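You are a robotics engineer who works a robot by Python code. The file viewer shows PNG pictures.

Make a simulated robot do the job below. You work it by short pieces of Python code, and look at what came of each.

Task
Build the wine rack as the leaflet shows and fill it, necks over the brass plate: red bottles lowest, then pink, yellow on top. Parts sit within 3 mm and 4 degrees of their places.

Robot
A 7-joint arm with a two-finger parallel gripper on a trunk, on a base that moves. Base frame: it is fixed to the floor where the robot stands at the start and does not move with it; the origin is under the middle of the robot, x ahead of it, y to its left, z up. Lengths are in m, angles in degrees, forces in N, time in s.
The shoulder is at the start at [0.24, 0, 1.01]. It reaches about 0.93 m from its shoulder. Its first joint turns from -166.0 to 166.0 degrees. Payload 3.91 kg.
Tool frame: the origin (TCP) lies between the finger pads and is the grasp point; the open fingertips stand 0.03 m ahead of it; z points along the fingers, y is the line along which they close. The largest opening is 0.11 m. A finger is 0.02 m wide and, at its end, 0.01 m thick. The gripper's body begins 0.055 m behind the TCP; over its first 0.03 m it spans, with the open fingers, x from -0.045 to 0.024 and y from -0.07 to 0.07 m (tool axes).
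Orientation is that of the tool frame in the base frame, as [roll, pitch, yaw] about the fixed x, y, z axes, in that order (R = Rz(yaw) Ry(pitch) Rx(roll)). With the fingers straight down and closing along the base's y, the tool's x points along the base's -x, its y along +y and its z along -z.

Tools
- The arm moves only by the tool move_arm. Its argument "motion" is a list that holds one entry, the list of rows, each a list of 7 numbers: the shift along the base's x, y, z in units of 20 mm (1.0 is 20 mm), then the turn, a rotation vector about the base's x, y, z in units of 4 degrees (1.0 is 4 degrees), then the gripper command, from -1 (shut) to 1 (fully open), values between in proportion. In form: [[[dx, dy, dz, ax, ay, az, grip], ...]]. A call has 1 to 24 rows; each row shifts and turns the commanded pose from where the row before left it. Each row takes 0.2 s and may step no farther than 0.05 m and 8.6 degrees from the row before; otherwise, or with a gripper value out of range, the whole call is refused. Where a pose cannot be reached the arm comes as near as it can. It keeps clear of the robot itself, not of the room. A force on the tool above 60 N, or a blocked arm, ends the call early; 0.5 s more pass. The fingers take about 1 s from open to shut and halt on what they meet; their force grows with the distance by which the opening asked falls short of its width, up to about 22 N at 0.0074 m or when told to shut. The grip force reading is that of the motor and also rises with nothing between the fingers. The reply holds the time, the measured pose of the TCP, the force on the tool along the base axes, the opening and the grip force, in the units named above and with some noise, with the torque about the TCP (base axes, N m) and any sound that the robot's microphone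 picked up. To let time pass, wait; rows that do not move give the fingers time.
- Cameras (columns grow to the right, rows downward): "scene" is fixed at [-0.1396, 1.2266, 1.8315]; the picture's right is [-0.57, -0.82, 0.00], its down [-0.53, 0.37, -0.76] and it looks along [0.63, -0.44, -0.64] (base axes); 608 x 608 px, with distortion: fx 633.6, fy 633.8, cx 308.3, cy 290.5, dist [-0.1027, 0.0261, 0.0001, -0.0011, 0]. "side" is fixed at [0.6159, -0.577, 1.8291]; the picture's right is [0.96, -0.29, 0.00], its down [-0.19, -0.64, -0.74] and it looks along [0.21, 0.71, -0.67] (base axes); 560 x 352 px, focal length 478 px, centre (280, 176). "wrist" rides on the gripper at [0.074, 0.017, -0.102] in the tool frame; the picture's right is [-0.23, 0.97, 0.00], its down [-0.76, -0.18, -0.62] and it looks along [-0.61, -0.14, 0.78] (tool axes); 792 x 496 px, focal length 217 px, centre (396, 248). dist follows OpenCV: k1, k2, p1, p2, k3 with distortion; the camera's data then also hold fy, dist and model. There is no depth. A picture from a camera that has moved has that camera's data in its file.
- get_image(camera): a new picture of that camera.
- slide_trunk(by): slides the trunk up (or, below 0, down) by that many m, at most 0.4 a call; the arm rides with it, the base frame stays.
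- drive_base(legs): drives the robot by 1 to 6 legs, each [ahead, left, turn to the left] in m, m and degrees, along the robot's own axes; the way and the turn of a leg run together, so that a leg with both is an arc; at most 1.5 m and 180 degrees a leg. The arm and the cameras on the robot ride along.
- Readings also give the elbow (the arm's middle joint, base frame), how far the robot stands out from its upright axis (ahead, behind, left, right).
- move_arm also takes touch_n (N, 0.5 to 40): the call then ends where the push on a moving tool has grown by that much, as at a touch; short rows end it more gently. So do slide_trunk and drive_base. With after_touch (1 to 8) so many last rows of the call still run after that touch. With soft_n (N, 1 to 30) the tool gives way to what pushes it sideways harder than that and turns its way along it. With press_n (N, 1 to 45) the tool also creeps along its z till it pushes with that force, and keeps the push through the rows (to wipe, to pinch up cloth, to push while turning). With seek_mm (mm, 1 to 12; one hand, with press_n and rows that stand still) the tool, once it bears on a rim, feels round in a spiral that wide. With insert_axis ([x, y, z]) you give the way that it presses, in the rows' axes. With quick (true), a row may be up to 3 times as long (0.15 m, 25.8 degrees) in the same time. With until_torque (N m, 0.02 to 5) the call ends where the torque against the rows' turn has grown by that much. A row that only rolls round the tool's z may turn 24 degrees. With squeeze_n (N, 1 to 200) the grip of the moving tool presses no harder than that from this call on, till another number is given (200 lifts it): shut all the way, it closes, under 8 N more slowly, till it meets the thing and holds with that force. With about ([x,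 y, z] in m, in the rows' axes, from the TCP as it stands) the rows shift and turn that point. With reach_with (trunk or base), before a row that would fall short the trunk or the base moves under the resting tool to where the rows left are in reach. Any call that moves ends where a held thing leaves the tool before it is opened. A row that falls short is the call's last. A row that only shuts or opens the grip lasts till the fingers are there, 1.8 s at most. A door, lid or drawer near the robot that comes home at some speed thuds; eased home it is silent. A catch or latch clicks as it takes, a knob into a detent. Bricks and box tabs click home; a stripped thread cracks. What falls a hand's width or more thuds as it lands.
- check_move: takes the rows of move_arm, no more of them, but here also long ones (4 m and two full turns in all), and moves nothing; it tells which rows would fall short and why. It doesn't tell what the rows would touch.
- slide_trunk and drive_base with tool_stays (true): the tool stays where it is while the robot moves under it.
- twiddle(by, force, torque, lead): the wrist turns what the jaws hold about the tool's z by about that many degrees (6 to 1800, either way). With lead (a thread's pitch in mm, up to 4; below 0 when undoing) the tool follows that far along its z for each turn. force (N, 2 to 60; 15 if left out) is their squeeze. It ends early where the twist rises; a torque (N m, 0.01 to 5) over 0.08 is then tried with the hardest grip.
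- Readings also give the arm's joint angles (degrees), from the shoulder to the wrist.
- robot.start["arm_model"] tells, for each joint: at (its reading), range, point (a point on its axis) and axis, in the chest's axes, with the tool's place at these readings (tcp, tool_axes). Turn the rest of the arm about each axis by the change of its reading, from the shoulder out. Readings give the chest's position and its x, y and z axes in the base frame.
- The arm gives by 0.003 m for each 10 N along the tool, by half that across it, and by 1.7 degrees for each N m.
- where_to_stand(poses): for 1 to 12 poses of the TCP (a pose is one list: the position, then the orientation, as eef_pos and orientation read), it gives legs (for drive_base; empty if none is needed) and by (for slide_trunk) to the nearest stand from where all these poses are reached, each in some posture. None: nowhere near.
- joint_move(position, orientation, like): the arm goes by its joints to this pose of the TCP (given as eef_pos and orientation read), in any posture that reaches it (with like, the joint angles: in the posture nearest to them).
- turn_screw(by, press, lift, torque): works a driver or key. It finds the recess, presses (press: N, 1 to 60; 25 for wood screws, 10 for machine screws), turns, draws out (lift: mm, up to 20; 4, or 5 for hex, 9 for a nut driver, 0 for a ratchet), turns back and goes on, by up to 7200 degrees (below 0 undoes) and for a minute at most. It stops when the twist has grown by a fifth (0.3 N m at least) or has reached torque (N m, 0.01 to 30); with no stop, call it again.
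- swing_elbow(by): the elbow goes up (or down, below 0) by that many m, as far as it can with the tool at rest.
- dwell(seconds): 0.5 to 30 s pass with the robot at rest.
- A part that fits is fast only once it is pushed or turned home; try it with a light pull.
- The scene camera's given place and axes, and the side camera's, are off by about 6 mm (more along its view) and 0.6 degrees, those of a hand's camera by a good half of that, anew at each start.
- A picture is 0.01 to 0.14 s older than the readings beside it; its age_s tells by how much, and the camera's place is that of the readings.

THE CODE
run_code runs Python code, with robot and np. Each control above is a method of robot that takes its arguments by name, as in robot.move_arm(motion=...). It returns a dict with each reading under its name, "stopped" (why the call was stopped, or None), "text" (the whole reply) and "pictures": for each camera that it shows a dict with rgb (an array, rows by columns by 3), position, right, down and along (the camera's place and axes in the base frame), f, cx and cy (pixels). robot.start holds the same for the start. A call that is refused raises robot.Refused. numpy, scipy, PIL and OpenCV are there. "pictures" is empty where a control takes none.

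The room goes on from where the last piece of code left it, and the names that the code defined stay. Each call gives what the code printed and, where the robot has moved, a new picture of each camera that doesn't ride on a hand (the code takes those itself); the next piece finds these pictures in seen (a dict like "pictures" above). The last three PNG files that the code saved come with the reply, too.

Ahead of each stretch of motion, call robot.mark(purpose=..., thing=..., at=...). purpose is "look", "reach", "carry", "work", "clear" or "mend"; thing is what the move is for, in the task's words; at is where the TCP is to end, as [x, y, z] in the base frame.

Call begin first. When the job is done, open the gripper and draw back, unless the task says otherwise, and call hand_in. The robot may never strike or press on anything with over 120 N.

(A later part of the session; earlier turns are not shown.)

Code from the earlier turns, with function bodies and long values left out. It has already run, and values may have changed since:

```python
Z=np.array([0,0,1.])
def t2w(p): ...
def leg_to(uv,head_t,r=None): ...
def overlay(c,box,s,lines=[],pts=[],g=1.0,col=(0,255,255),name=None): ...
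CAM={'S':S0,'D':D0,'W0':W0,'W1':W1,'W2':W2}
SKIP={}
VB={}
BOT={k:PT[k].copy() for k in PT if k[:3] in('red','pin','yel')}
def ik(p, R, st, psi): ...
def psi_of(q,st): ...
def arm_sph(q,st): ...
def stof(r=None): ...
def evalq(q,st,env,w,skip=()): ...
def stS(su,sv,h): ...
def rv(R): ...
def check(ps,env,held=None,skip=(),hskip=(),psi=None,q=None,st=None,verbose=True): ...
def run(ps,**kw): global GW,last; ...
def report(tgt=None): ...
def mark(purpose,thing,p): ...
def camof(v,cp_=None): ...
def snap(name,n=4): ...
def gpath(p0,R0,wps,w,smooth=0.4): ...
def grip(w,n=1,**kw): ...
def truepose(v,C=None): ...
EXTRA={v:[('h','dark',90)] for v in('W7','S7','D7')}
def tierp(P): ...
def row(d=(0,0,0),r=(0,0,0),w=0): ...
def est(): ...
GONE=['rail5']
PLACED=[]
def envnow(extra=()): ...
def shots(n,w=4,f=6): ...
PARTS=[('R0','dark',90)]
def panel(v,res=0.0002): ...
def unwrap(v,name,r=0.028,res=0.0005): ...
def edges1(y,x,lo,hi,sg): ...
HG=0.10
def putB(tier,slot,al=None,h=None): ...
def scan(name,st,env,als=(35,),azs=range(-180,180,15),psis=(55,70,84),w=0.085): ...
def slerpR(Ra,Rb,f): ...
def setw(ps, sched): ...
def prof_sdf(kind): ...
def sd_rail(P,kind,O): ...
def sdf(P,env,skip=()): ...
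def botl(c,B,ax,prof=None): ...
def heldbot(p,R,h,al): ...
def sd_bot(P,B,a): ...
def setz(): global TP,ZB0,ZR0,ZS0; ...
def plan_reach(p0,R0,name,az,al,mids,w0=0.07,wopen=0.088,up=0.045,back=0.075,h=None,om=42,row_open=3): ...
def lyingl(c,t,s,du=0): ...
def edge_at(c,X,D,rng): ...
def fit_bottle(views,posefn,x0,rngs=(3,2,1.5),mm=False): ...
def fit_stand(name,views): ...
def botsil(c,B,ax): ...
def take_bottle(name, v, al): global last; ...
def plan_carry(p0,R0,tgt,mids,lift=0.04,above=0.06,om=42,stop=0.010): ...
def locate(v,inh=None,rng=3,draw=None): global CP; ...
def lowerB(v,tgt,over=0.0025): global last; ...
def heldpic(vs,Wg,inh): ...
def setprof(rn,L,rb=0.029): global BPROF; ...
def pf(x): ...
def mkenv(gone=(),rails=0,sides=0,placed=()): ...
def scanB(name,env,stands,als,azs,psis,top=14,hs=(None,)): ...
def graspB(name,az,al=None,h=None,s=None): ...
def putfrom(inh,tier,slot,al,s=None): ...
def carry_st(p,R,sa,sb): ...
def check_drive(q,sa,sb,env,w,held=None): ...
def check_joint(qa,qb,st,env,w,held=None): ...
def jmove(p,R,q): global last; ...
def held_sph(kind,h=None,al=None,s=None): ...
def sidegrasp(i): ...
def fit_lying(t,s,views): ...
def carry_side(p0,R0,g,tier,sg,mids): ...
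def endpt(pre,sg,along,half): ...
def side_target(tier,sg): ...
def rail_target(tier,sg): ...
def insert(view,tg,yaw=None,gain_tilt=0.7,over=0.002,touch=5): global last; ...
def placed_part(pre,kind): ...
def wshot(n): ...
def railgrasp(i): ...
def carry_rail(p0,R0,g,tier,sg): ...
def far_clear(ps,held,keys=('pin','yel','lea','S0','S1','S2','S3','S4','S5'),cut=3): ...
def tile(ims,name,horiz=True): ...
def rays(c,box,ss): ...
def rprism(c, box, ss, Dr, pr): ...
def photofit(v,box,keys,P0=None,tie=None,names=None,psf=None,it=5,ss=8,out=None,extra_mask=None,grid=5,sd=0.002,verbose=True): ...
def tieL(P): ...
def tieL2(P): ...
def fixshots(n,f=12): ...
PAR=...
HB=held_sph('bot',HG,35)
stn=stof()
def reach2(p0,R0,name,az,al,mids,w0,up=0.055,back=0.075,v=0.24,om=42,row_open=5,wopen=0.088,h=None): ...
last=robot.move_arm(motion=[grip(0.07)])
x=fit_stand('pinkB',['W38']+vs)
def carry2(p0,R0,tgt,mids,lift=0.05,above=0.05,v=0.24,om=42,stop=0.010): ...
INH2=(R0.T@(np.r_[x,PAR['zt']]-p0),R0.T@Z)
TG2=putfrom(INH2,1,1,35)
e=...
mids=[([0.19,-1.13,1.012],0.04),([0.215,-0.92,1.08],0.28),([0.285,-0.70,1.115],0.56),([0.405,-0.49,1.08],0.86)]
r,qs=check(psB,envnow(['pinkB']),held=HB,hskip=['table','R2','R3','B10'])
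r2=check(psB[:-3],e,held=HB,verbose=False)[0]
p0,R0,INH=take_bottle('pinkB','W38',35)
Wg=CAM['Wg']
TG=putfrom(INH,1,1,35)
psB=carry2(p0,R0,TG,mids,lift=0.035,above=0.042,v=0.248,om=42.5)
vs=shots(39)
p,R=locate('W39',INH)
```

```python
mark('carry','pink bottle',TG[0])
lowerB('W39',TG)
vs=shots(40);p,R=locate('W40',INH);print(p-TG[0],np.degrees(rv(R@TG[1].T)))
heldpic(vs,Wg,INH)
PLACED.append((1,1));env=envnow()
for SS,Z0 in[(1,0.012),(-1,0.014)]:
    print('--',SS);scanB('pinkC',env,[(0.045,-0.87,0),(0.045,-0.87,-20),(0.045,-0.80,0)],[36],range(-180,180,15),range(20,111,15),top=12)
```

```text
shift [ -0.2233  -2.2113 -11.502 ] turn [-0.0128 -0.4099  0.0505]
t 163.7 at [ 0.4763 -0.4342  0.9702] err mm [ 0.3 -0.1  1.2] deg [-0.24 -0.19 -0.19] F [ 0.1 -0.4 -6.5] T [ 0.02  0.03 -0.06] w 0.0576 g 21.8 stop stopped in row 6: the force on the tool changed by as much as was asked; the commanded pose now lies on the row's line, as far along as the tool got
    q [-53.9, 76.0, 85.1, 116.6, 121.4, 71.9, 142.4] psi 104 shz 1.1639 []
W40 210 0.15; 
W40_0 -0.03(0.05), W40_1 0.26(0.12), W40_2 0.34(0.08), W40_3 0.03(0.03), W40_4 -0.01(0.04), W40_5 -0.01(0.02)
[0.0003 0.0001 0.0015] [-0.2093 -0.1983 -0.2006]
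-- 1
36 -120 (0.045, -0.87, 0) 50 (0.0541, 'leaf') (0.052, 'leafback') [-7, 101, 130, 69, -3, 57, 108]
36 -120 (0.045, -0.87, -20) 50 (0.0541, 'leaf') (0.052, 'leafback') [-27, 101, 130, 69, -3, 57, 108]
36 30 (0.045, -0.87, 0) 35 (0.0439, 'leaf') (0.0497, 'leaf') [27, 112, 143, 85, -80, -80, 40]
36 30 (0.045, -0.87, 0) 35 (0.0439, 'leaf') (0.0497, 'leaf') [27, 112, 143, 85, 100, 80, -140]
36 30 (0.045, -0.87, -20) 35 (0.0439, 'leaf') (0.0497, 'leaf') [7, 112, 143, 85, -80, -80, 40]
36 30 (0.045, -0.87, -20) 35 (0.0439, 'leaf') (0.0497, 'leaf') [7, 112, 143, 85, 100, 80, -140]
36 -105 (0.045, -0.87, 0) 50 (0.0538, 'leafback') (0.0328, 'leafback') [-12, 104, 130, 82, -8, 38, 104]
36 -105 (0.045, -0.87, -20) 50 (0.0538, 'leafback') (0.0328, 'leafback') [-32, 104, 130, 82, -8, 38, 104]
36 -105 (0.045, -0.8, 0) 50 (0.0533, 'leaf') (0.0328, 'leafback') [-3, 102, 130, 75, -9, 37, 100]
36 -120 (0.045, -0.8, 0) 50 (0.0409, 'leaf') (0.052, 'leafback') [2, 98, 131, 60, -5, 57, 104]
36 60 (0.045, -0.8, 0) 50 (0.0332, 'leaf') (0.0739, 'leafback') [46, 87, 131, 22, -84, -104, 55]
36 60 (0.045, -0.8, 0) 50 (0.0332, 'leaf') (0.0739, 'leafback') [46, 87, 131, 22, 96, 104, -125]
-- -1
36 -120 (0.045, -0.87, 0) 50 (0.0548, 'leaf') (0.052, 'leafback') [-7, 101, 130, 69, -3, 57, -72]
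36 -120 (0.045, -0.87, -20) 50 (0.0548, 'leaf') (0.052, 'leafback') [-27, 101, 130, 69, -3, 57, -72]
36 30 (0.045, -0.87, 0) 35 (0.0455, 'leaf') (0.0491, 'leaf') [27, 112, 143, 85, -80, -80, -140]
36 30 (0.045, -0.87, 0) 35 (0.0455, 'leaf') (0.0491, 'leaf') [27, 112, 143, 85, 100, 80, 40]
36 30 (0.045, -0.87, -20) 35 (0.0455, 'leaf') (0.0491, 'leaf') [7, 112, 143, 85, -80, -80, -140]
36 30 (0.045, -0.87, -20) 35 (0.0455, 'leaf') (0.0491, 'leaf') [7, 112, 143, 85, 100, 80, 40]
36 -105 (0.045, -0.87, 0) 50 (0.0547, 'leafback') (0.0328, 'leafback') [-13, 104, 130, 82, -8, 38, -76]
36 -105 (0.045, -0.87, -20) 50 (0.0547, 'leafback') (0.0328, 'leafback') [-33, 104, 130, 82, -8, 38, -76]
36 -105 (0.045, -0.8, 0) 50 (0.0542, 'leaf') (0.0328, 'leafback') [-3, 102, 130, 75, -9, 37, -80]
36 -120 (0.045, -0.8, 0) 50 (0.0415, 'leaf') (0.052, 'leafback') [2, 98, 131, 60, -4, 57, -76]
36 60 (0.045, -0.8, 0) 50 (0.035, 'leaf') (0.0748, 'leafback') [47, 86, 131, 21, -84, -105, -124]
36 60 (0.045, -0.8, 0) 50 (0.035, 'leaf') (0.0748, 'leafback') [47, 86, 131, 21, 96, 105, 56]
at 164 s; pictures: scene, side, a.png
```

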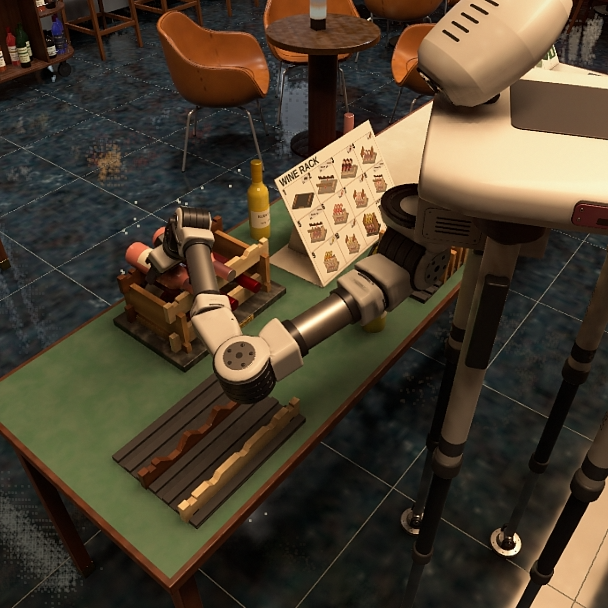

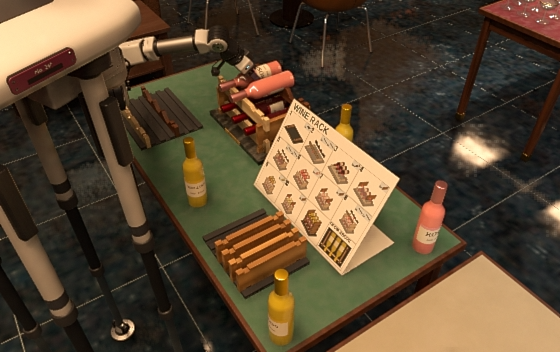

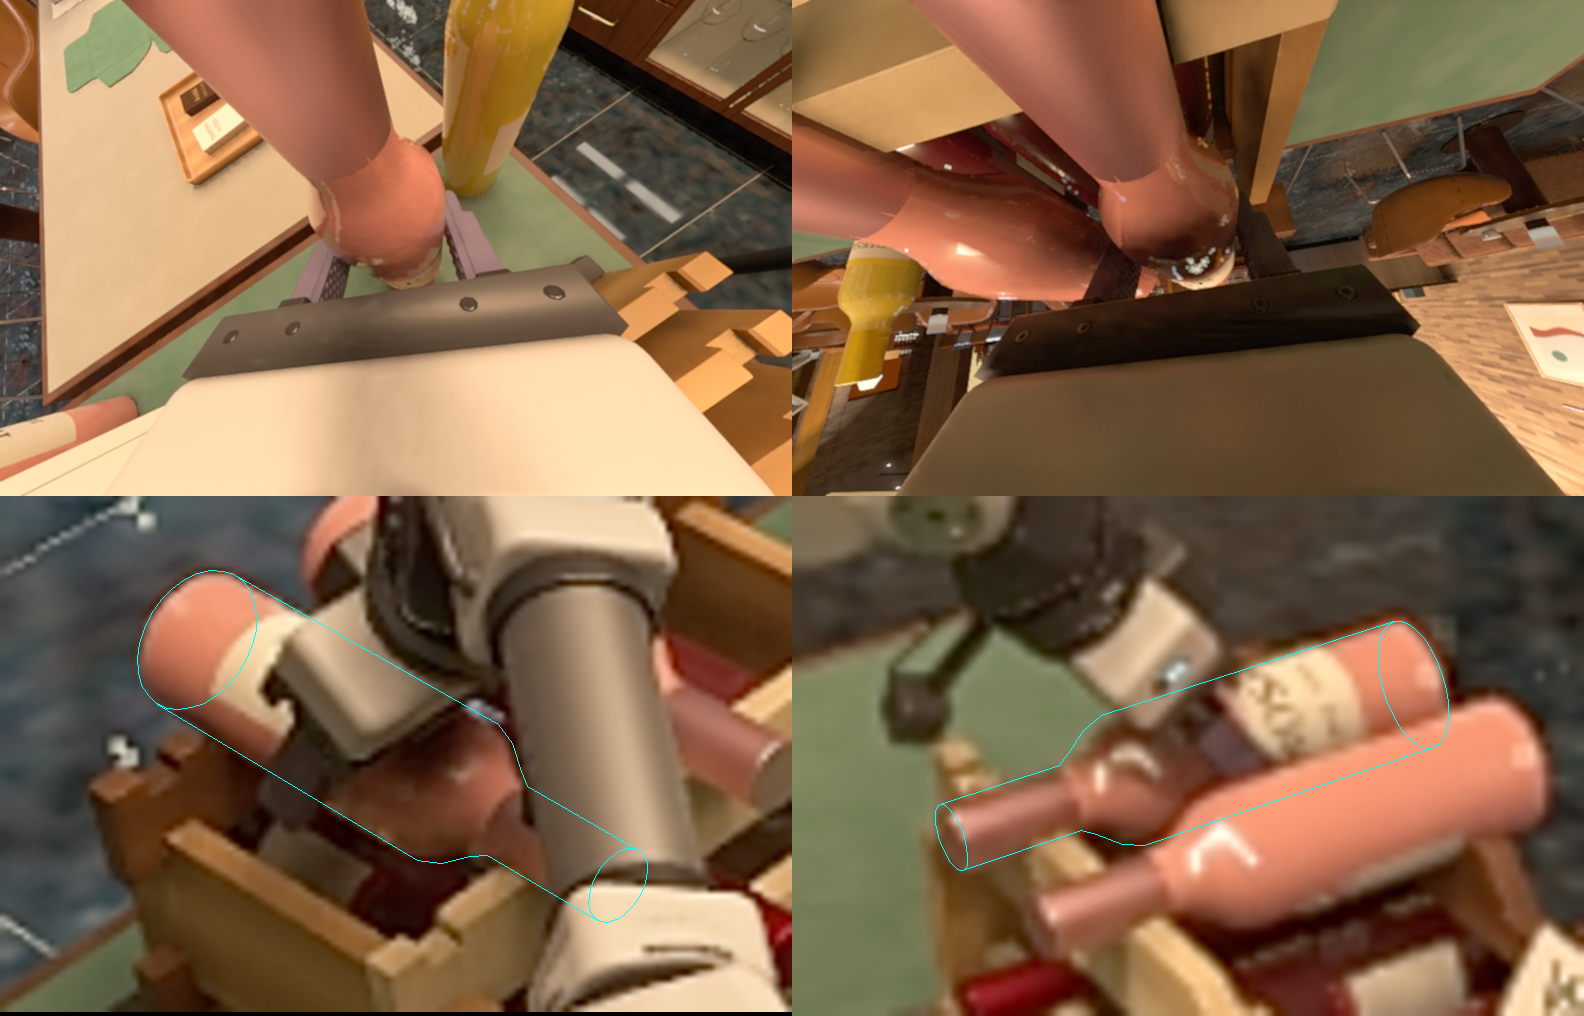

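```python
SS,Z0=1,0.012;stA=stof();stB=stS(0.045,-0.87,0);stB[3]=stA[3]
p0,R0=truepose('W40')
for az,psi,al in[(-120,55,35),(-125,55,35),(-120,62,35),(-130,55,35)]:
    print('==',az,psi)
    g,Rg=graspB('pinkC',az,al);pre=g-0.075*Rg[:,2];hiB=np.r_[pre[:2]+[0.0,0.02],1.115];RhB=Rg;hiA,RhA=carry_st(hiB,RhB,stB,stA)
    ps1=gpath(p0,R0,[(p0+[0,0,0.085]-0.02*R0[:,2],R0,0.15)],0.064);r,qs=check(ps1,env,skip=['B11','B10'],verbose=False)
    qh=[q for q in ik(hiA,RhA,stA,psi) if q[1]>0 and q[5]>0][0];print(hiA)
    check_joint(qs[-1],qh,stA,env,0.064);check_drive(qh,stA,stB,env,0.064)
    ps2=setw(gpath(hiB,RhB,[(pre+[0,0,0.01],Rg,0.2),(g,Rg,0.11)],0.064),[(1,0.088)]);r,qs=check(ps2,env,q=qh,st=stB)
    INH2=(Rg.T@(np.r_[BOT['pinkC'][:2],PAR['zt']]-g),Rg.T@Z);TG2=putfrom(INH2,1,-1,al)
    RtB=carry_st(TG2[0],TG2[1],stA,stB)[1];hi=np.array([0.535,-1.13,1.175]);Rh=slerpR(Rg,RtB,0.5);e2=envnow(['pinkC']);HB=held_sph('bot',HG,al)
    ps3=gpath(g,Rg,[(g+[0,0,0.05],Rg,0.15),(hi,Rh,0.2,42)],0.);r,qs=check(ps3,e2,held=HB,hskip=['table'],q=qs[-1],st=stB)
    check_drive(qs[-1],stB,stA,e2,0.058,HB);pa,Ra=carry_st(hi,Rh,stB,stA);print(pa)
    ps4=carry2(pa,Ra,TG2,[],lift=0,above=0.05);r,qs=check(ps4,e2,held=HB,hskip=['R2','R3'],q=qs[-1],st=stA)
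```

```text
== -120 55
[ 0.5477 -0.6127  1.115 ]
joint [-19. 114. 117.  69.  -0.  74.  95.] {'arm': (-0.0205, 'B10', np.float64(0.4)), 'self': (0.202, 'torso', np.float64(0.0))}
drive {'arm': (0.0586, 'yelC')}
10 rows {'arm': (0.0434, 'leaf', 10.0), 'hand': (0.0149, 'pinkC', 10.0), 'fing': (0.0145, 'pinkC', 8.5), 'self': (0.2139, 'torso', 0.0), 'joint': (9.7, 2.0, 0.0), 'ok': True, 'step': np.float64(3.2)} end [ -9.  98. 126.  69.   2.  57. 106.] psi 55
11 rows {'arm': (0.0434, 'leaf', 0.0), 'hand': (0.0493, 'leafback', 3.5), 'fing': (0.0707, 'leaf', 7.0), 'self': (0.1871, 'torso', 10.0), 'joint': (0.8, 2.0, 7.5), 'held': (0.0464, 'table2', 0.0), 'heldself': (0.146, '', 11.0), 'ok': True, 'step': np.float64(10.4)} end [-26. 121.  93.  86.  44.  75. 107.] psi 66
drive {'arm': (0.083, 'yelA'), 'held': (0.0475, 'yelC')}
[ 0.5033 -0.6178  1.175 ]
12 rows {'arm': (0.1038, 'R3', 12.0), 'hand': (0.0329, 'B10', 12.0), 'fing': (0.0312, 'B10', 12.0), 'self': (0.1741, 'torso', 7.5), 'joint': (2.9, 2.0, 0.0), 'held': (0.0224, 'B10', 12.0), 'heldself': (0.146, '', 0.0), 'ok': True, 'step': np.float64(11.6)} end [-31. 116. 108. 123. 116.  50.  98.] psi 59
== -125 55
[ 0.5538 -0.6135  1.115 ]
joint [-15. 113. 118.  62.   0.  81.  98.] {'arm': (-0.0205, 'B10', np.float64(0.45)), 'self': (0.202, 'torso', np.float64(0.0))}
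drive {'arm': (0.0577, 'yelC')}
10 rows {'arm': (0.0355, 'leaf', 10.0), 'hand': (0.0149, 'pinkC', 10.0), 'fing': (0.0145, 'pinkC', 8.5), 'self': (0.2227, 'torso', 0.0), 'joint': (11.4, 2.0, 0.0), 'ok': True, 'step': np.float64(3.3)} end [ -6.  96. 126.  63.   3.  64. 108.] psi 55
11 rows {'arm': (0.0355, 'leaf', 0.0), 'hand': (0.0544, 'leafback', 3.5), 'fing': (0.0706, 'leaf', 7.0), 'self': (0.1895, 'torso', 10.0), 'joint': (0.7, 2.0, 7.5), 'held': (0.046, 'table2', 0.0), 'heldself': (0.141, '', 11.0), 'ok': True, 'step': np.float64(10.2)} end [-25. 121.  93.  84.  44.  77. 110.] psi 66
drive {'arm': (0.083, 'yelA'), 'held': (0.0471, 'yelC')}
[ 0.5033 -0.6178  1.175 ]
12 rows {'arm': (0.1038, 'R3', 12.0), 'hand': (0.0329, 'B10', 12.0), 'fing': (0.0312, 'B10', 12.0), 'self': (0.1744, 'torso', 7.5), 'joint': (3.0, 2.0, 0.0), 'held': (0.0224, 'B10', 12.0), 'heldself': (0.141, '', 0.0), 'ok': True, 'step': np.float64(11.7)} end [-31. 116. 108. 123. 116.  50.  98.] psi 59
== -120 62
[ 0.5477 -0.6127  1.115 ]
joint [-21. 111. 110.  69.   7.  74.  91.] {'arm': (-0.0231, 'B10', np.float64(0.45)), 'self': (0.202, 'torso', np.float64(0.0))}
drive {'arm': (0.0586, 'yelC')}
10 rows {'arm': (0.0252, 'leaf', 10.0), 'hand': (0.0149, 'pinkC', 10.0), 'fing': (0.0145, 'pinkC', 8.5), 'self': (0.219, 'torso', 0.0), 'joint': (13.3, 2.0, 0.0), 'ok': True, 'step': np.float64(3.1)} end [-11.  94. 120.  69.  10.  58. 101.] psi 62
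11 rows {'arm': (0.0252, 'leaf', 0.0), 'hand': (0.0493, 'leafback', 3.5), 'fing': (0.0707, 'leaf', 7.0), 'self': (0.1871, 'torso', 10.0), 'joint': (1.7, 2.0, 9.0), 'held': (0.0464, 'table2', 0.0), 'heldself': (0.146, '', 11.0), 'ok': True, 'step': np.float64(8.2)} end [-26. 121.  93.  86.  44.  75. 107.] psi 66
drive {'arm': (0.083, 'yelA'), 'held': (0.0475, 'yelC')}
[ 0.5033 -0.6178  1.175 ]
12 rows {'arm': (0.1038, 'R3', 12.0), 'hand': (0.0329, 'B10', 12.0), 'fing': (0.0312, 'B10', 12.0), 'self': (0.1741, 'torso', 7.5), 'joint': (2.9, 2.0, 0.0), 'held': (0.0224, 'B10', 12.0), 'heldself': (0.146, '', 0.0), 'ok': True, 'step': np.float64(11.6)} end [-31. 116. 108. 123. 116.  50.  98.] psi 59
== -130 55
[ 0.5599 -0.6148  1.115 ]
joint [-11. 111. 119.  55.   1.  88. 101.] {'arm': (-0.0244, 'B10', np.float64(0.5)), 'self': (0.202, 'torso', np.float64(0.0))}
drive {'arm': (0.0574, 'yelC')}
10 rows {'arm': (0.027, 'leaf', 10.0), 'hand': (0.0149, 'pinkC', 10.0), 'fing': (0.0145, 'pinkC', 8.5), 'self': (0.2312, 'torso', 0.0), 'joint': (13.3, 2.0, 0.0), 'ok': True, 'step': np.float64(3.3)} end [ -4.  95. 126.  58.   4.  70. 110.] psi 55
11 rows {'arm': (0.027, 'leaf', 0.0), 'hand': (0.0598, 'leafback', 3.5), 'fing': (0.0707, 'leaf', 7.0), 'self': (0.1904, 'torso', 10.0), 'joint': (1.2, 2.0, 8.0), 'held': (0.0458, 'table2', 0.0), 'heldself': (0.137, '', 11.0), 'ok': True, 'step': np.float64(9.6)} end [-24. 121.  94.  83.  44.  79. 112.] psi 66
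drive {'arm': (0.083, 'yelA'), 'held': (0.0464, 'yelC')}
[ 0.5033 -0.6178  1.175 ]
11 rows {'arm': (0.1038, 'R3', 11.0), 'hand': (0.0329, 'B10', 11.0), 'fing': (0.0312, 'B10', 11.0), 'self': (0.1748, 'torso', 6.0), 'joint': (3.0, 2.0, 0.0), 'held': (0.0224, 'B10', 11.0), 'heldself': (0.137, '', 0.0), 'ok': True, 'step': np.float64(12.6)} end [-31. 116. 108. 123. 116.  50.  98.] psi 59
at 164 s; pictures: none, as the robot has not moved
```

```python
az,psi,al=-118,52,35
g,Rg=graspB('pinkC',az,al);pre=g-0.075*Rg[:,2];hiB=np.r_[pre[:2]+[0.0,0.02],1.115];RhB=Rg;hiA,RhA=carry_st(hiB,RhB,stB,stA)
qh=[q for q in ik(hiA,RhA,stA,psi) if q[1]>0 and q[5]>0][0];print(qh.round(),np.degrees(np.linalg.norm(rv(RhA@R0.T))))
for f,m in[(0.0,[0.46,-0.44,1.15]),(0.3,[0.48,-0.48,1.14]),(0.5,[0.50,-0.52,1.13]),(0.7,[0.52,-0.56,1.125]),(1.0,hiA)]:
    ps1=gpath(p0,R0,[(p0+[0,0,0.06]-0.015*R0[:,2],R0,0.15),(np.array(m),slerpR(R0,RhA,f),0.22,42)],0.064);r,qs=check(ps1,env,skip=['B11','B10'])
    check_joint(qs[-1],qh,stA,env,0.064);P_=np.array([arm_sph(qs[-1]+(qh-qs[-1])*t,stA)[1] for t in np.linspace(0,1,11)]);print(P_.min(0),P_.max(0))
```

```text
[-19. 117. 119.  72.  -3.  71.  96.] 118.22566140643298
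7 rows {'arm': (0.0959, 'R3', 0.0), 'hand': (0.0139, 'B11', 0.0), 'fing': (0.0169, 'S0', 0.0), 'self': (0.1918, 'torso', 7.0), 'joint': (29.3, 4.0, 3.0), 'ok': True, 'step': np.float64(4.6)} end [-50.  89.  65. 115. 102.  85. 142.] psi 104
joint [-19. 117. 119.  72.  -3.  71.  96.] {'arm': (0.0253, 'B10', np.float64(0.4)), 'self': (0.1918, 'torso', np.float64(0.0))}
[ 0.4531 -0.6125  1.054 ] [ 0.5452 -0.44    1.15  ]
9 rows {'arm': (0.0959, 'R3', 0.0), 'hand': (0.0139, 'B11', 0.0), 'fing': (0.0169, 'S0', 0.0), 'self': (0.1952, 'legs', 0.0), 'joint': (20.5, 6.0, 9.0), 'ok': True, 'step': np.float64(6.4)} end [-39.  92.  66.  98.  85.  95. 119.] psi 104
joint [-19. 117. 119.  72.  -3.  71.  96.] {'arm': (0.0634, 'B10', np.float64(0.35)), 'self': (0.2083, 'torso', np.float64(1.0))}
[ 0.4693 -0.6147  1.0835] [ 0.5452 -0.48    1.14  ]
12 rows {'arm': (0.0959, 'R3', 0.0), 'hand': (0.0139, 'B11', 0.0), 'fing': (0.0169, 'S0', 0.0), 'self': (0.1952, 'legs', 0.0), 'joint': (19.4, 6.0, 12.0), 'ok': True, 'step': np.float64(5.5)} end [-32.  92.  69.  87.  74.  96. 104.] psi 104
joint [-19. 117. 119.  72.  -3.  71.  96.] {'arm': (0.0837, 'B10', np.float64(0.2)), 'self': (0.2083, 'torso', np.float64(1.0))}
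[ 0.4879 -0.6198  1.0961] [ 0.5452 -0.52    1.13  ]
15 rows {'arm': (0.0959, 'R3', 0.0), 'hand': (0.0139, 'B11', 0.0), 'fing': (0.0169, 'S0', 0.0), 'self': (0.1952, 'legs', 0.0), 'joint': (17.5, 6.0, 13.0), 'ok': True, 'step': np.float64(5.6)} end [-25.  88.  66.  77.  67.  97.  88.] psi 110
joint [-19. 117. 119.  72.  -3.  71.  96.] {'arm': (0.1009, 'B10', np.float64(0.0)), 'self': (0.2083, 'torso', np.float64(1.0))}
[ 0.505  -0.633   1.1065] [ 0.5452 -0.56    1.125 ]
19 rows {'arm': (0.092, 'R3', 19.0), 'hand': (0.0139, 'B11', 0.0), 'fing': (0.0169, 'S0', 0.0), 'self': (0.1952, 'legs', 0.0), 'joint': (18.0, 6.0, 13.5), 'ok': True, 'step': np.float64(6.3)} end [-19.  77.  59.  72.  62.  91.  62.] psi 122
joint [-19. 117. 119.  72.  -3.  71.  96.] {'arm': (0.092, 'R3', np.float64(0.0)), 'self': (0.2083, 'torso', np.float64(1.0))}
[ 0.5215 -0.6648  1.1099] [ 0.5452 -0.6125  1.119 ]
at 164 s; pictures: none, as the robot has not moved
```

```python
mark('clear','pink bottle',p0)
last=robot.move_arm(motion=[[row([0,0,-0.0012],w=0)]+grip(0.064)]);report()
p0=p0-[0,0,0.0012]
ps1=gpath(p0,R0,[(p0+[0,0,0.06]-0.015*R0[:,2],R0,0.15),(np.array([0.485,-0.49,1.14]),slerpR(R0,RhA,0.35),0.22,42)],0.064)
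mark('reach','pink bottle',g)
run(ps1)
b=check_joint(last['joint angles'],qh,stof(),env,0.064);assert b['arm'][0]>0.045
jmove(hiA,RhA,qh)
b=check_drive(last['joint angles'],stof(),stB,env,0.064);assert b['arm'][0]>0.04
last=robot.drive_base(legs=[leg_to(stB[:2],stB[2])]);report((hiB,RhB));print(stof(),stB)
snap('W41');vs=fixshots(41,8);SKIP['W41']=tuple(GONE);EXTRA['W41']=list(PARTS);VB['W41']=VB['S41']
fit_stand('pinkC',vs);x=fit_stand('pinkC',['W41']+vs);fit_lying(1,1,vs);fit_lying(1,0,vs)
overlay(camof('W41'),(0,0,792,496),1.6,botl(camof('W41'),t2w([x[0],x[1],PAR['zt']]),Z),g=0.7,name='a.png')
```

```text
t 164.5 at [ 0.478  -0.4331  0.9689] F [0.1 0.3 0.4] T [ 0.01 -0.    0.03] w 0.0637 g 0.1 stop None
    q [-54.0, 75.9, 85.3, 116.5, 121.5, 71.7, 142.4] psi 104 shz 1.1641 []
t 166.8 at [ 0.484  -0.4905  1.1389] err mm [-1.  -0.5 -1.1] deg [-0.08 -0.13  0.13] F [0.5 0.5 1. ] T [0.01 0.01 0.02] w 0.0637 g 0.1 stop None
    q [-36.5, 91.5, 65.8, 95.1, 83.5, 96.2, 114.9] psi 106 shz 1.1636 []
joint [-19. 117. 119.  72.  -3.  71.  96.] {'arm': (0.0711, 'B10', np.float64(0.3)), 'self': (0.2083, 'torso', np.float64(1.0))}
t 169.2 at [ 0.5455 -0.6121  1.1144] err mm [ 0.3  0.4 -0.6] deg [-0.04  0.38  0.13] F [ 0.3 -0.3 -0.4] T [ 0.01  0.03 -0.03] w 0.0637 g 0.1 stop None
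    q [-20.9, 113.6, 113.7, 71.4, 2.4, 71.5, 92.4] psi 58 shz 1.1643 []
drive {'arm': (0.0597, 'yelC')}
t 171.7 at [ 0.5753 -1.1494  1.115 ] err mm [ 0.1 -6.4  0. ] deg [-0.12 -0.06 -0.29] F [-0.   0.2 -0.1] T [-0.02 -0.01  0.  ] w 0.0637 g 0.0 stop None
    q [-21.2, 113.5, 113.4, 71.6, 2.5, 71.3, 92.9] psi 58 shz 1.1635 []
[-0.1946 -0.8751 -0.3217  1.1635] [np.float64(-0.195), np.float64(-0.87), 0, np.float64(1.1639)]
pinkC [ 0.541  -1.2262] moved [-0.7 -0.3] sd [0.28 0.2 ] [('S41', 1), ('D41', 98)]
pinkC [ 0.5438 -1.2249] moved [2.1 1.1] sd [0.09 0.11] [('W41', 95), ('D41', 99)]
lying 1 1 du, foot dv dz, top dv dz (mm) [ 0.4  0.  -0.   0.1 -0.1] sd [0.4 0.2 0.3 0.2 0.3] [('S41', 91)]
lying 1 0 du, foot dv dz, top dv dz (mm) [-0.9  0.2 -0.9 -0.1 -0. ] sd [0.3 0.3 0.3 0.2 0.2] [('S41', 90), ('D41', 40)]
at 172 s; pictures: scene, side, a.png
```

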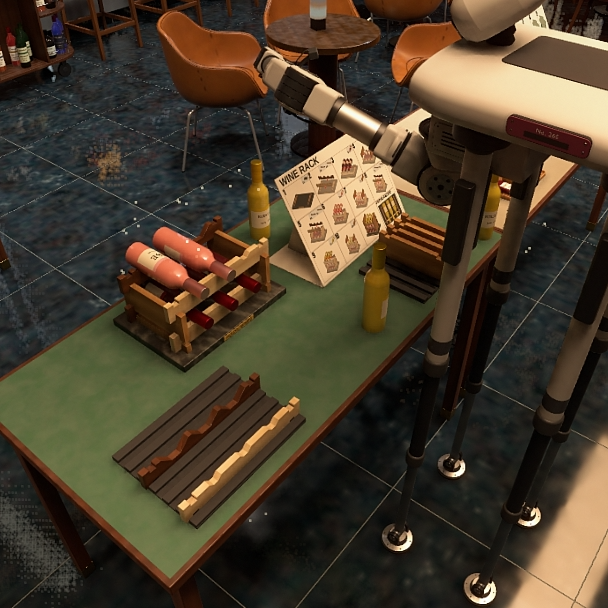

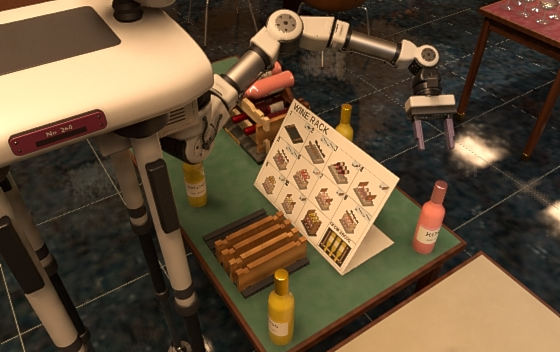

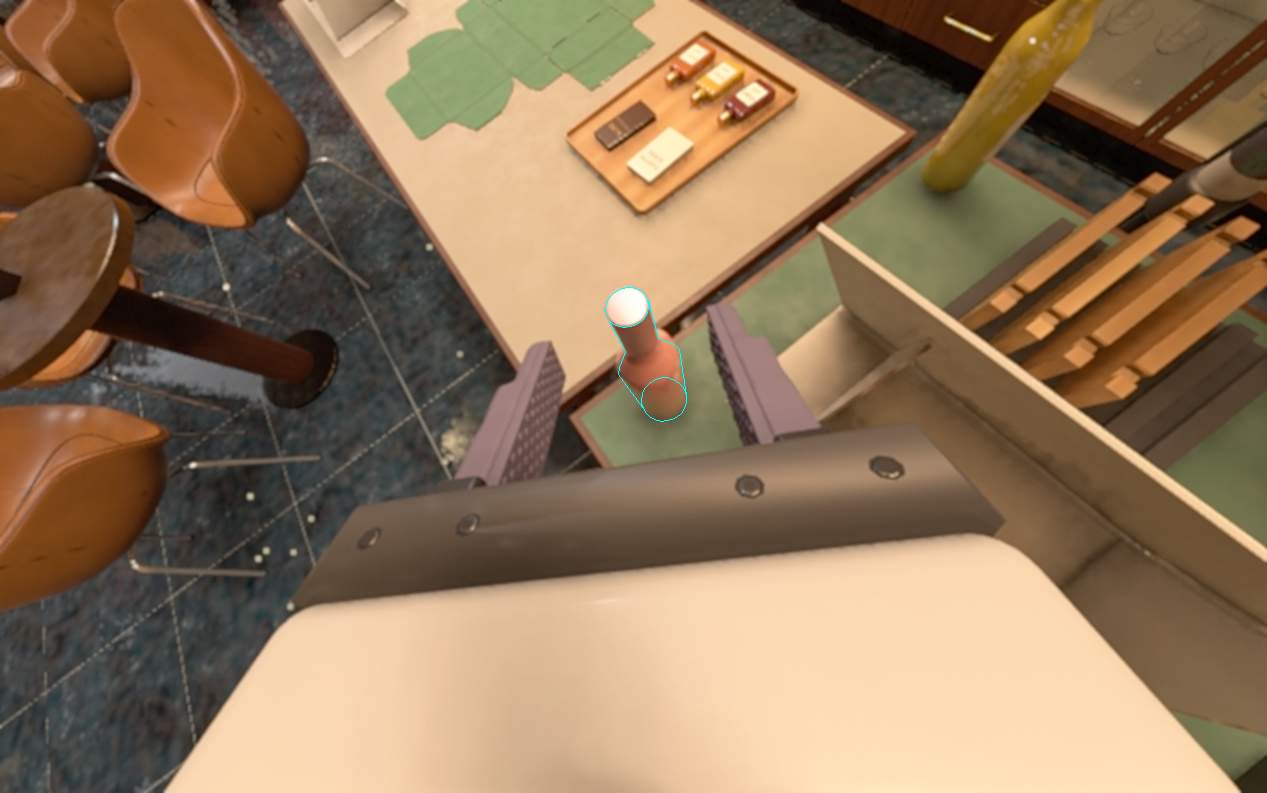

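```python
BOT['pinkC'][:2]=x;p0,R0=truepose('W41');stB=stof();env=envnow()
best=None
for az in(-112,-115,-118):
    g,Rg=graspB('pinkC',az,35);pre=g-0.07*Rg[:,2]
    ps2=setw(gpath(p0,R0,[(pre+[0,0,0.012],Rg,0.2),(g,Rg,0.11)],0.064),[(1,0.088)]);r,qs=check(ps2,env)
    print(evalq(qs[-1],stB,{k:v for k,v in env.items() if k!='pinkC'},0.088))
az=-115;g,Rg=graspB('pinkC',az,35);pre=g-0.07*Rg[:,2]
ps2=setw(gpath(p0,R0,[(pre+[0,0,0.012],Rg,0.2),(g,Rg,0.11)],0.064),[(1,0.088)]);r,qs=check(ps2,env)
assert r['ok'] and r['arm'][0]>0.03 and r['fing'][0]>0.012
mark('reach','pink bottle',g)
run(ps2)
snap('W42');vs=fixshots(42,6);SKIP['W42']=tuple(GONE);EXTRA['W42']=list(PARTS);VB['W42']=VB['S42']
x=fit_stand('pinkC',['W42']);p0,R0=truepose('W42');print(p0-g)
overlay(camof('W42'),(0,0,792,496),1.6,botl(camof('W42'),t2w([x[0],x[1],PAR['zt']]),Z),g=0.7,name='a.png')
```

```text
10 rows {'arm': (0.042, 'leaf', 10.0), 'hand': (0.0149, 'pinkC', 10.0), 'fing': (0.0145, 'pinkC', 8.0), 'self': (0.212, 'torso', 0.0), 'joint': (10.5, 2.0, 0.0), 'ok': True, 'step': np.float64(4.4)} end [-14.  98. 124.  76.   4.  48. 101.] psi 58
((0.042, 'leaf'), (0.0444, 'leafback'), (0.0463, 'leafback'), (0.2541, 'torso'))
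10 rows {'arm': (0.042, 'leaf', 10.0), 'hand': (0.0149, 'pinkC', 10.0), 'fing': (0.0145, 'pinkC', 8.0), 'self': (0.212, 'torso', 0.0), 'joint': (10.5, 2.0, 0.0), 'ok': True, 'step': np.float64(3.3)} end [-13.  98. 124.  74.   4.  51. 102.] psi 58
((0.042, 'leaf'), (0.0482, 'leafback'), (0.0486, 'leafback'), (0.2566, 'torso'))
10 rows {'arm': (0.0391, 'leaf', 10.0), 'hand': (0.0149, 'pinkC', 10.0), 'fing': (0.0145, 'pinkC', 8.0), 'self': (0.212, 'torso', 0.0), 'joint': (10.5, 2.0, 0.0), 'ok': True, 'step': np.float64(3.1)} end [-12.  97. 124.  71.   5.  55. 103.] psi 58
((0.0391, 'leaf'), (0.0518, 'leafback'), (0.0513, 'leafback'), (0.2591, 'torso'))
10 rows {'arm': (0.042, 'leaf', 10.0), 'hand': (0.0149, 'pinkC', 10.0), 'fing': (0.0145, 'pinkC', 8.0), 'self': (0.212, 'torso', 0.0), 'joint': (10.5, 2.0, 0.0), 'ok': True, 'step': np.float64(3.3)} end [-13.  98. 124.  74.   4.  51. 102.] psi 58
t 174.1 at [ 0.5475 -1.2162  0.9061] err mm [-0.5 -0.3 -1.5] deg [ 0.04 -0.16  0.01] F [0.  0.  0.6] T [ 0.03  0.02 -0.01] w 0.0878 g 0.0 stop None
    q [-14.8, 94.0, 117.9, 73.6, 13.2, 51.7, 96.7] psi 65 shz 1.1631 []
pinkC [ 0.543 -1.225] moved [-0.8 -0.1] sd [0.07 0.17] [('W42', 50)]
[-0.0005 -0.0003 -0.0015]
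at 174 s; pictures: scene, side, a.png
```

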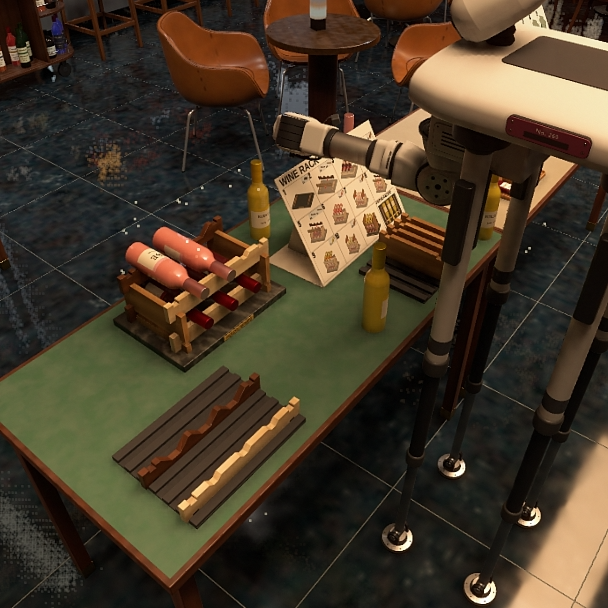

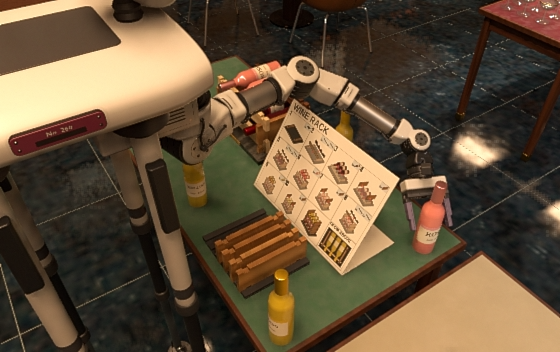

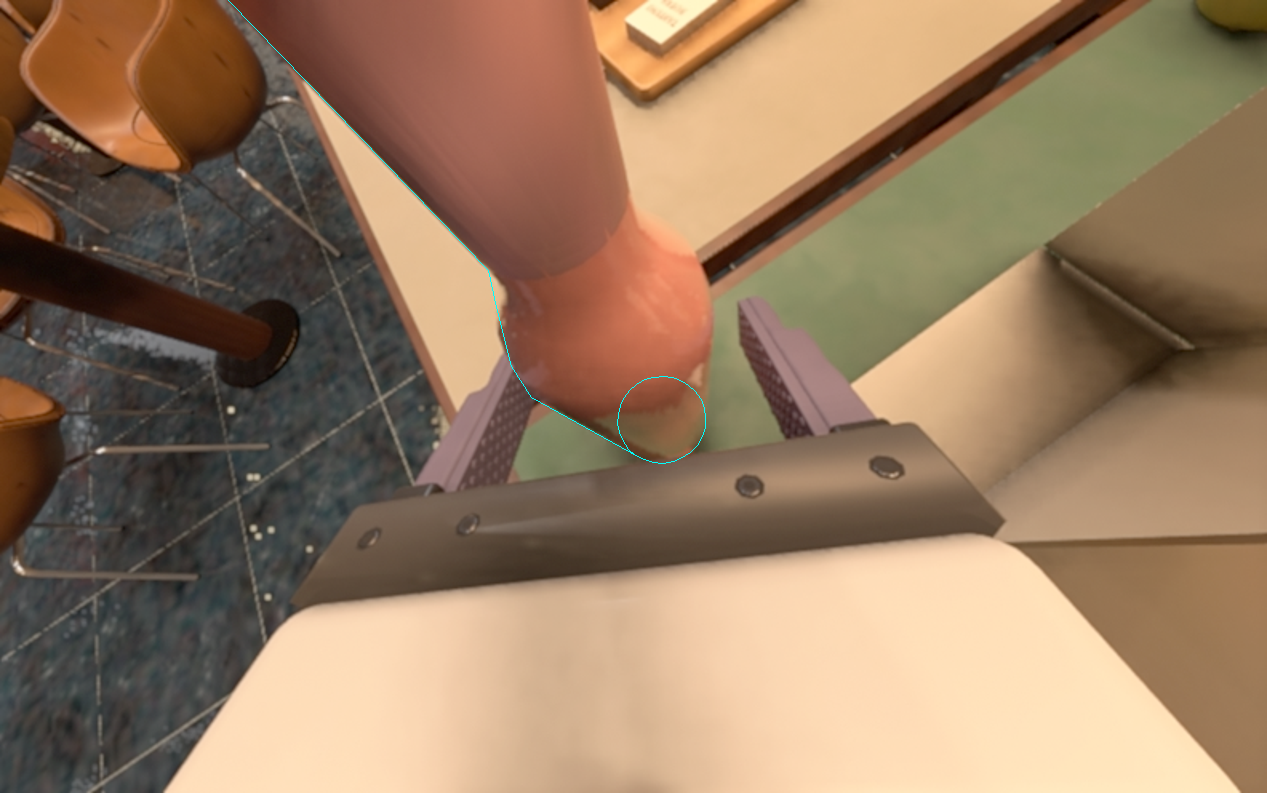

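```python
BOT['pinkC'][:2]=x;stA=stS(-0.05,-0.59,25);stA[3]=stof()[3];stB=stof();print(evalq(last['joint angles'],stB,env,0.088))
INH2=(R0.T@(np.r_[x,PAR['zt']]-p0),R0.T@Z);TG2=putfrom(INH2,1,-1,35);e2=envnow(['pinkC']);HB=held_sph('bot',HG,35)
RtB=carry_st(TG2[0],TG2[1],stA,stB)[1];hi=np.array([0.535,-1.125,1.18]);Rh=slerpR(R0,RtB,0.5)
ps3=gpath(p0,R0,[(p0+[0,0,0.06],R0,0.15),(hi,Rh,0.2,42)],0.);r,qs=check(ps3,e2,held=HB,hskip=['table'])
r5=check(ps3,e2,held=HB,hskip=['table'],psi=75)[0]
b=check_drive(qs[-1],stB,stA,e2,0.058,HB);pa,Ra=carry_st(hi,Rh,stB,stA);print(pa)
ps4=carry2(pa,Ra,TG2,[],lift=0,above=0.05);r4=check(ps4,e2,held=HB,hskip=['R2','R3'],q=qs[-1],st=stA)[0]
assert r['ok'] and r['arm'][0]>0.012 and b['held'][0]>0.035 and r4['held'][0]>0.02
mark('reach','pink bottle',p0)
p0,R0,INH=take_bottle('pinkC','W42',35);print(INH)
snap('Wg');Wg=CAM['Wg'];GONE.append('pinkC');TG=putfrom(INH,1,-1,35)
assert last['gripper_width']>0.05
mark('carry','pink bottle',TG[0])
ps3=gpath(p0,R0,[(p0+[0,0,0.06],R0,0.15),(hi,Rh,0.2,42)],0.);run(ps3)
b=check_drive(last['joint angles'],stof(),stA,e2,0.058,HB);assert b['held'][0]>0.035 and b['arm'][0]>0.035 and last['gripper_width']>0.05
last=robot.drive_base(legs=[leg_to(stA[:2],stA[2])]);report((pa,Ra));print(stof(),stA)
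vs=shots(43);p,R=truepose('W43');heldpic(vs,Wg,INH)
```

```text
((0.0234, 'leaf'), (0.0114, 'pinkC'), (0.0142, 'pinkC'), (0.2617, 'torso'))
12 rows {'arm': (0.0234, 'leaf', 0.0), 'hand': (0.0462, 'leafback', 3.5), 'fing': (0.0715, 'leaf', 7.5), 'self': (0.1817, 'torso', 11.0), 'joint': (2.4, 2.0, 9.5), 'held': (0.0447, 'table2', 0.0), 'heldself': (0.148, '', 12.0), 'ok': True, 'step': np.float64(7.6)} end [-29. 120.  90.  88.  46.  74. 105.] psi 68
12 rows {'arm': (0.0072, 'leaf', 1.5), 'hand': (0.0462, 'leafback', 3.5), 'fing': (0.0715, 'leaf', 7.5), 'self': (0.1931, 'torso', 12.0), 'joint': (8.5, 2.0, 12.0), 'held': (0.0447, 'table2', 0.0), 'heldself': (0.147, '', 11.5), 'ok': True, 'step': np.float64(7.6)} end [-29. 115.  85.  88.  52.  78. 101.] psi 75
drive {'arm': (0.0825, 'yelA'), 'held': (0.0527, 'yelC')}
[ 0.499  -0.6052  1.18  ]
12 rows {'arm': (0.1033, 'R3', 12.0), 'hand': (0.0329, 'B10', 12.0), 'fing': (0.0315, 'B10', 12.0), 'self': (0.1722, 'torso', 7.0), 'joint': (3.4, 2.0, 3.5), 'held': (0.023, 'B10', 12.0), 'heldself': (0.148, '', 0.0), 'ok': True, 'step': np.float64(11.0)} end [-31. 116. 108. 123. 116.  50.  98.] psi 59
t 175.2 at [ 0.547  -1.2163  0.9066] F [-0.7  0.6  0.9] T [ 0.04 -0.03 -0.03] w 0.0576 g 22.0 stop None
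    q [-14.9, 94.0, 117.8, 73.7, 13.3, 51.6, 96.6] psi 65 shz 1.1631 []
(array([-0.0806, -0.    ,  0.0686]), array([ 0.8181, -0.0021, -0.5751]))
t 178.1 at [ 0.5342 -1.1255  1.179 ] err mm [-0.8 -0.5 -1. ] deg [0.06 0.45 0.22] F [ 0.1  0.8 -7.6] T [-0.    0.05  0.01] w 0.0576 g 22.2 stop None
    q [-28.2, 111.6, 80.9, 87.6, 56.1, 81.3, 98.4] psi 81 shz 1.1609 []
drive {'arm': (0.081, 'yelA'), 'held': (0.0533, 'yelC')}
t 180.3 at [ 0.4983 -0.6058  1.1788] err mm [-0.7 -0.6 -1.2] deg [-0.11  0.31  0.52] F [ 0.5  0.  -6.9] T [0.02 0.06 0.01] w 0.0576 g 21.8 stop None
    q [-28.2, 111.5, 81.0, 87.6, 56.1, 81.2, 98.4] psi 81 shz 1.1623 []
[-0.2671 -0.6941 25.2871  1.1623] [np.float64(-0.26751386888879597), np.float64(-0.6914283828177679), 25, np.float64(1.1631)]
at 180 s; pictures: scene, side, a.png
```

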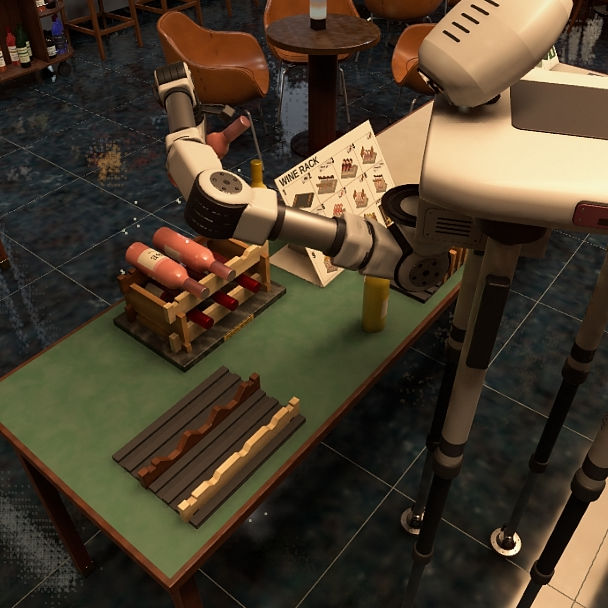

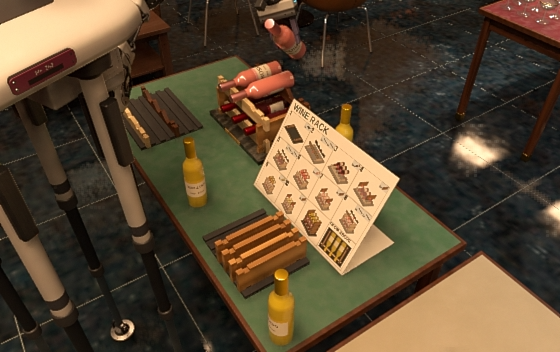

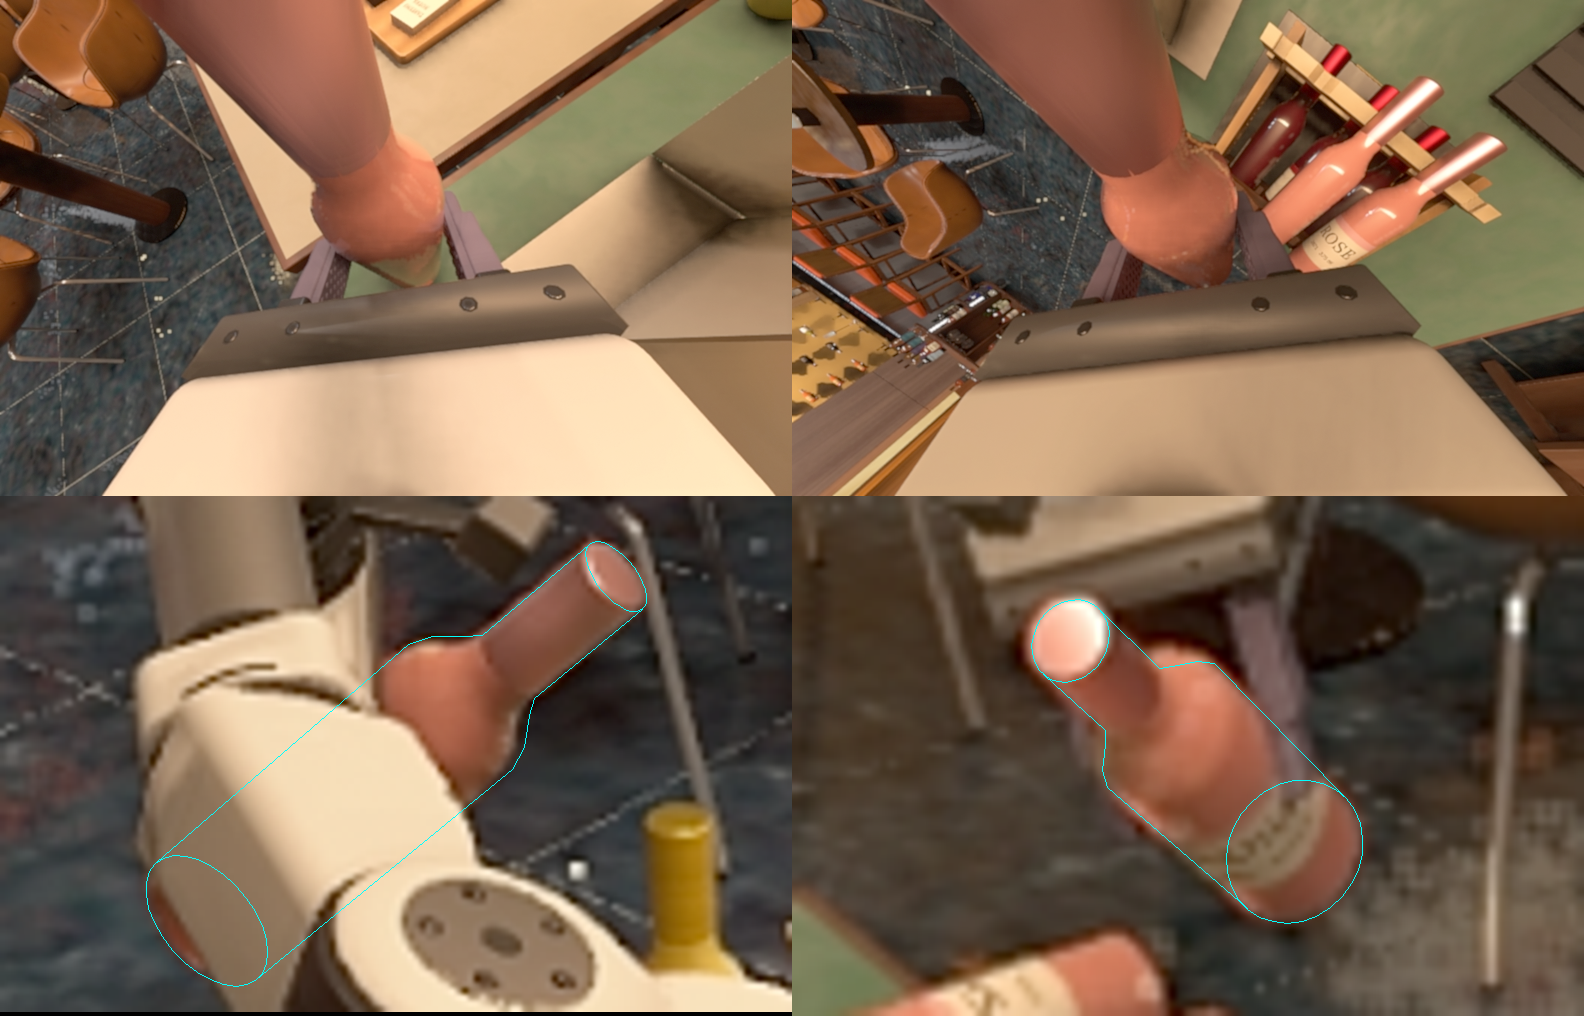

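```python
p0,R0=locate('W43',INH)
ps4=carry2(p0,R0,TG,[],lift=0,above=0.055);r4=check(ps4,envnow(),held=HB,hskip=['R2','R3'])[0]
assert r4['ok'] and r4['held'][0]>0.02
mark('carry','pink bottle',TG[0])
run(ps4)
vs=shots(44);p,R=locate('W44',INH);print(p-TG[0],np.degrees(rv(R@TG[1].T)));heldpic(vs,Wg,INH)
```

```text
W43 663 0.15; 
W43_0 -0.61(0.18), W43_1 0.20(0.23), W43_2 0.94(0.21), W43_3 -0.02(0.03), W43_4 -0.01(0.03), W43_5 -0.04(0.02)
12 rows {'arm': (0.1031, 'R3', 12.0), 'hand': (0.0327, 'B10', 12.0), 'fing': (0.0309, 'B10', 12.0), 'self': (0.1835, 'torso', 8.0), 'joint': (10.7, 2.0, 8.0), 'held': (0.0224, 'B10', 12.0), 'heldself': (0.145, '', 0.0), 'ok': True, 'step': np.float64(9.4)} end [-33. 109. 103. 123. 117.  56. 102.] psi 67
t 183.9 at [ 0.4739 -0.5934  0.9823] err mm [-1.1  0.2 -0.1] deg [-0.07  0.22  0.2 ] F [-0.5 -0.2 -5.9] T [-0.03  0.08 -0.01] w 0.0576 g 21.8 stop None
    q [-33.7, 105.0, 100.4, 122.5, 117.9, 60.0, 104.3] psi 72 shz 1.1635 []
W44 331 0.21; 
W44_0 -0.64(0.07), W44_1 1.38(0.13), W44_2 0.56(0.11), W44_3 0.04(0.03), W44_4 -0.02(0.03), W44_5 -0.03(0.02)
[-0.0017  0.0015  0.0105] [-0.0298  0.1962  0.1662]
at 184 s; pictures: scene, side, a.png
```

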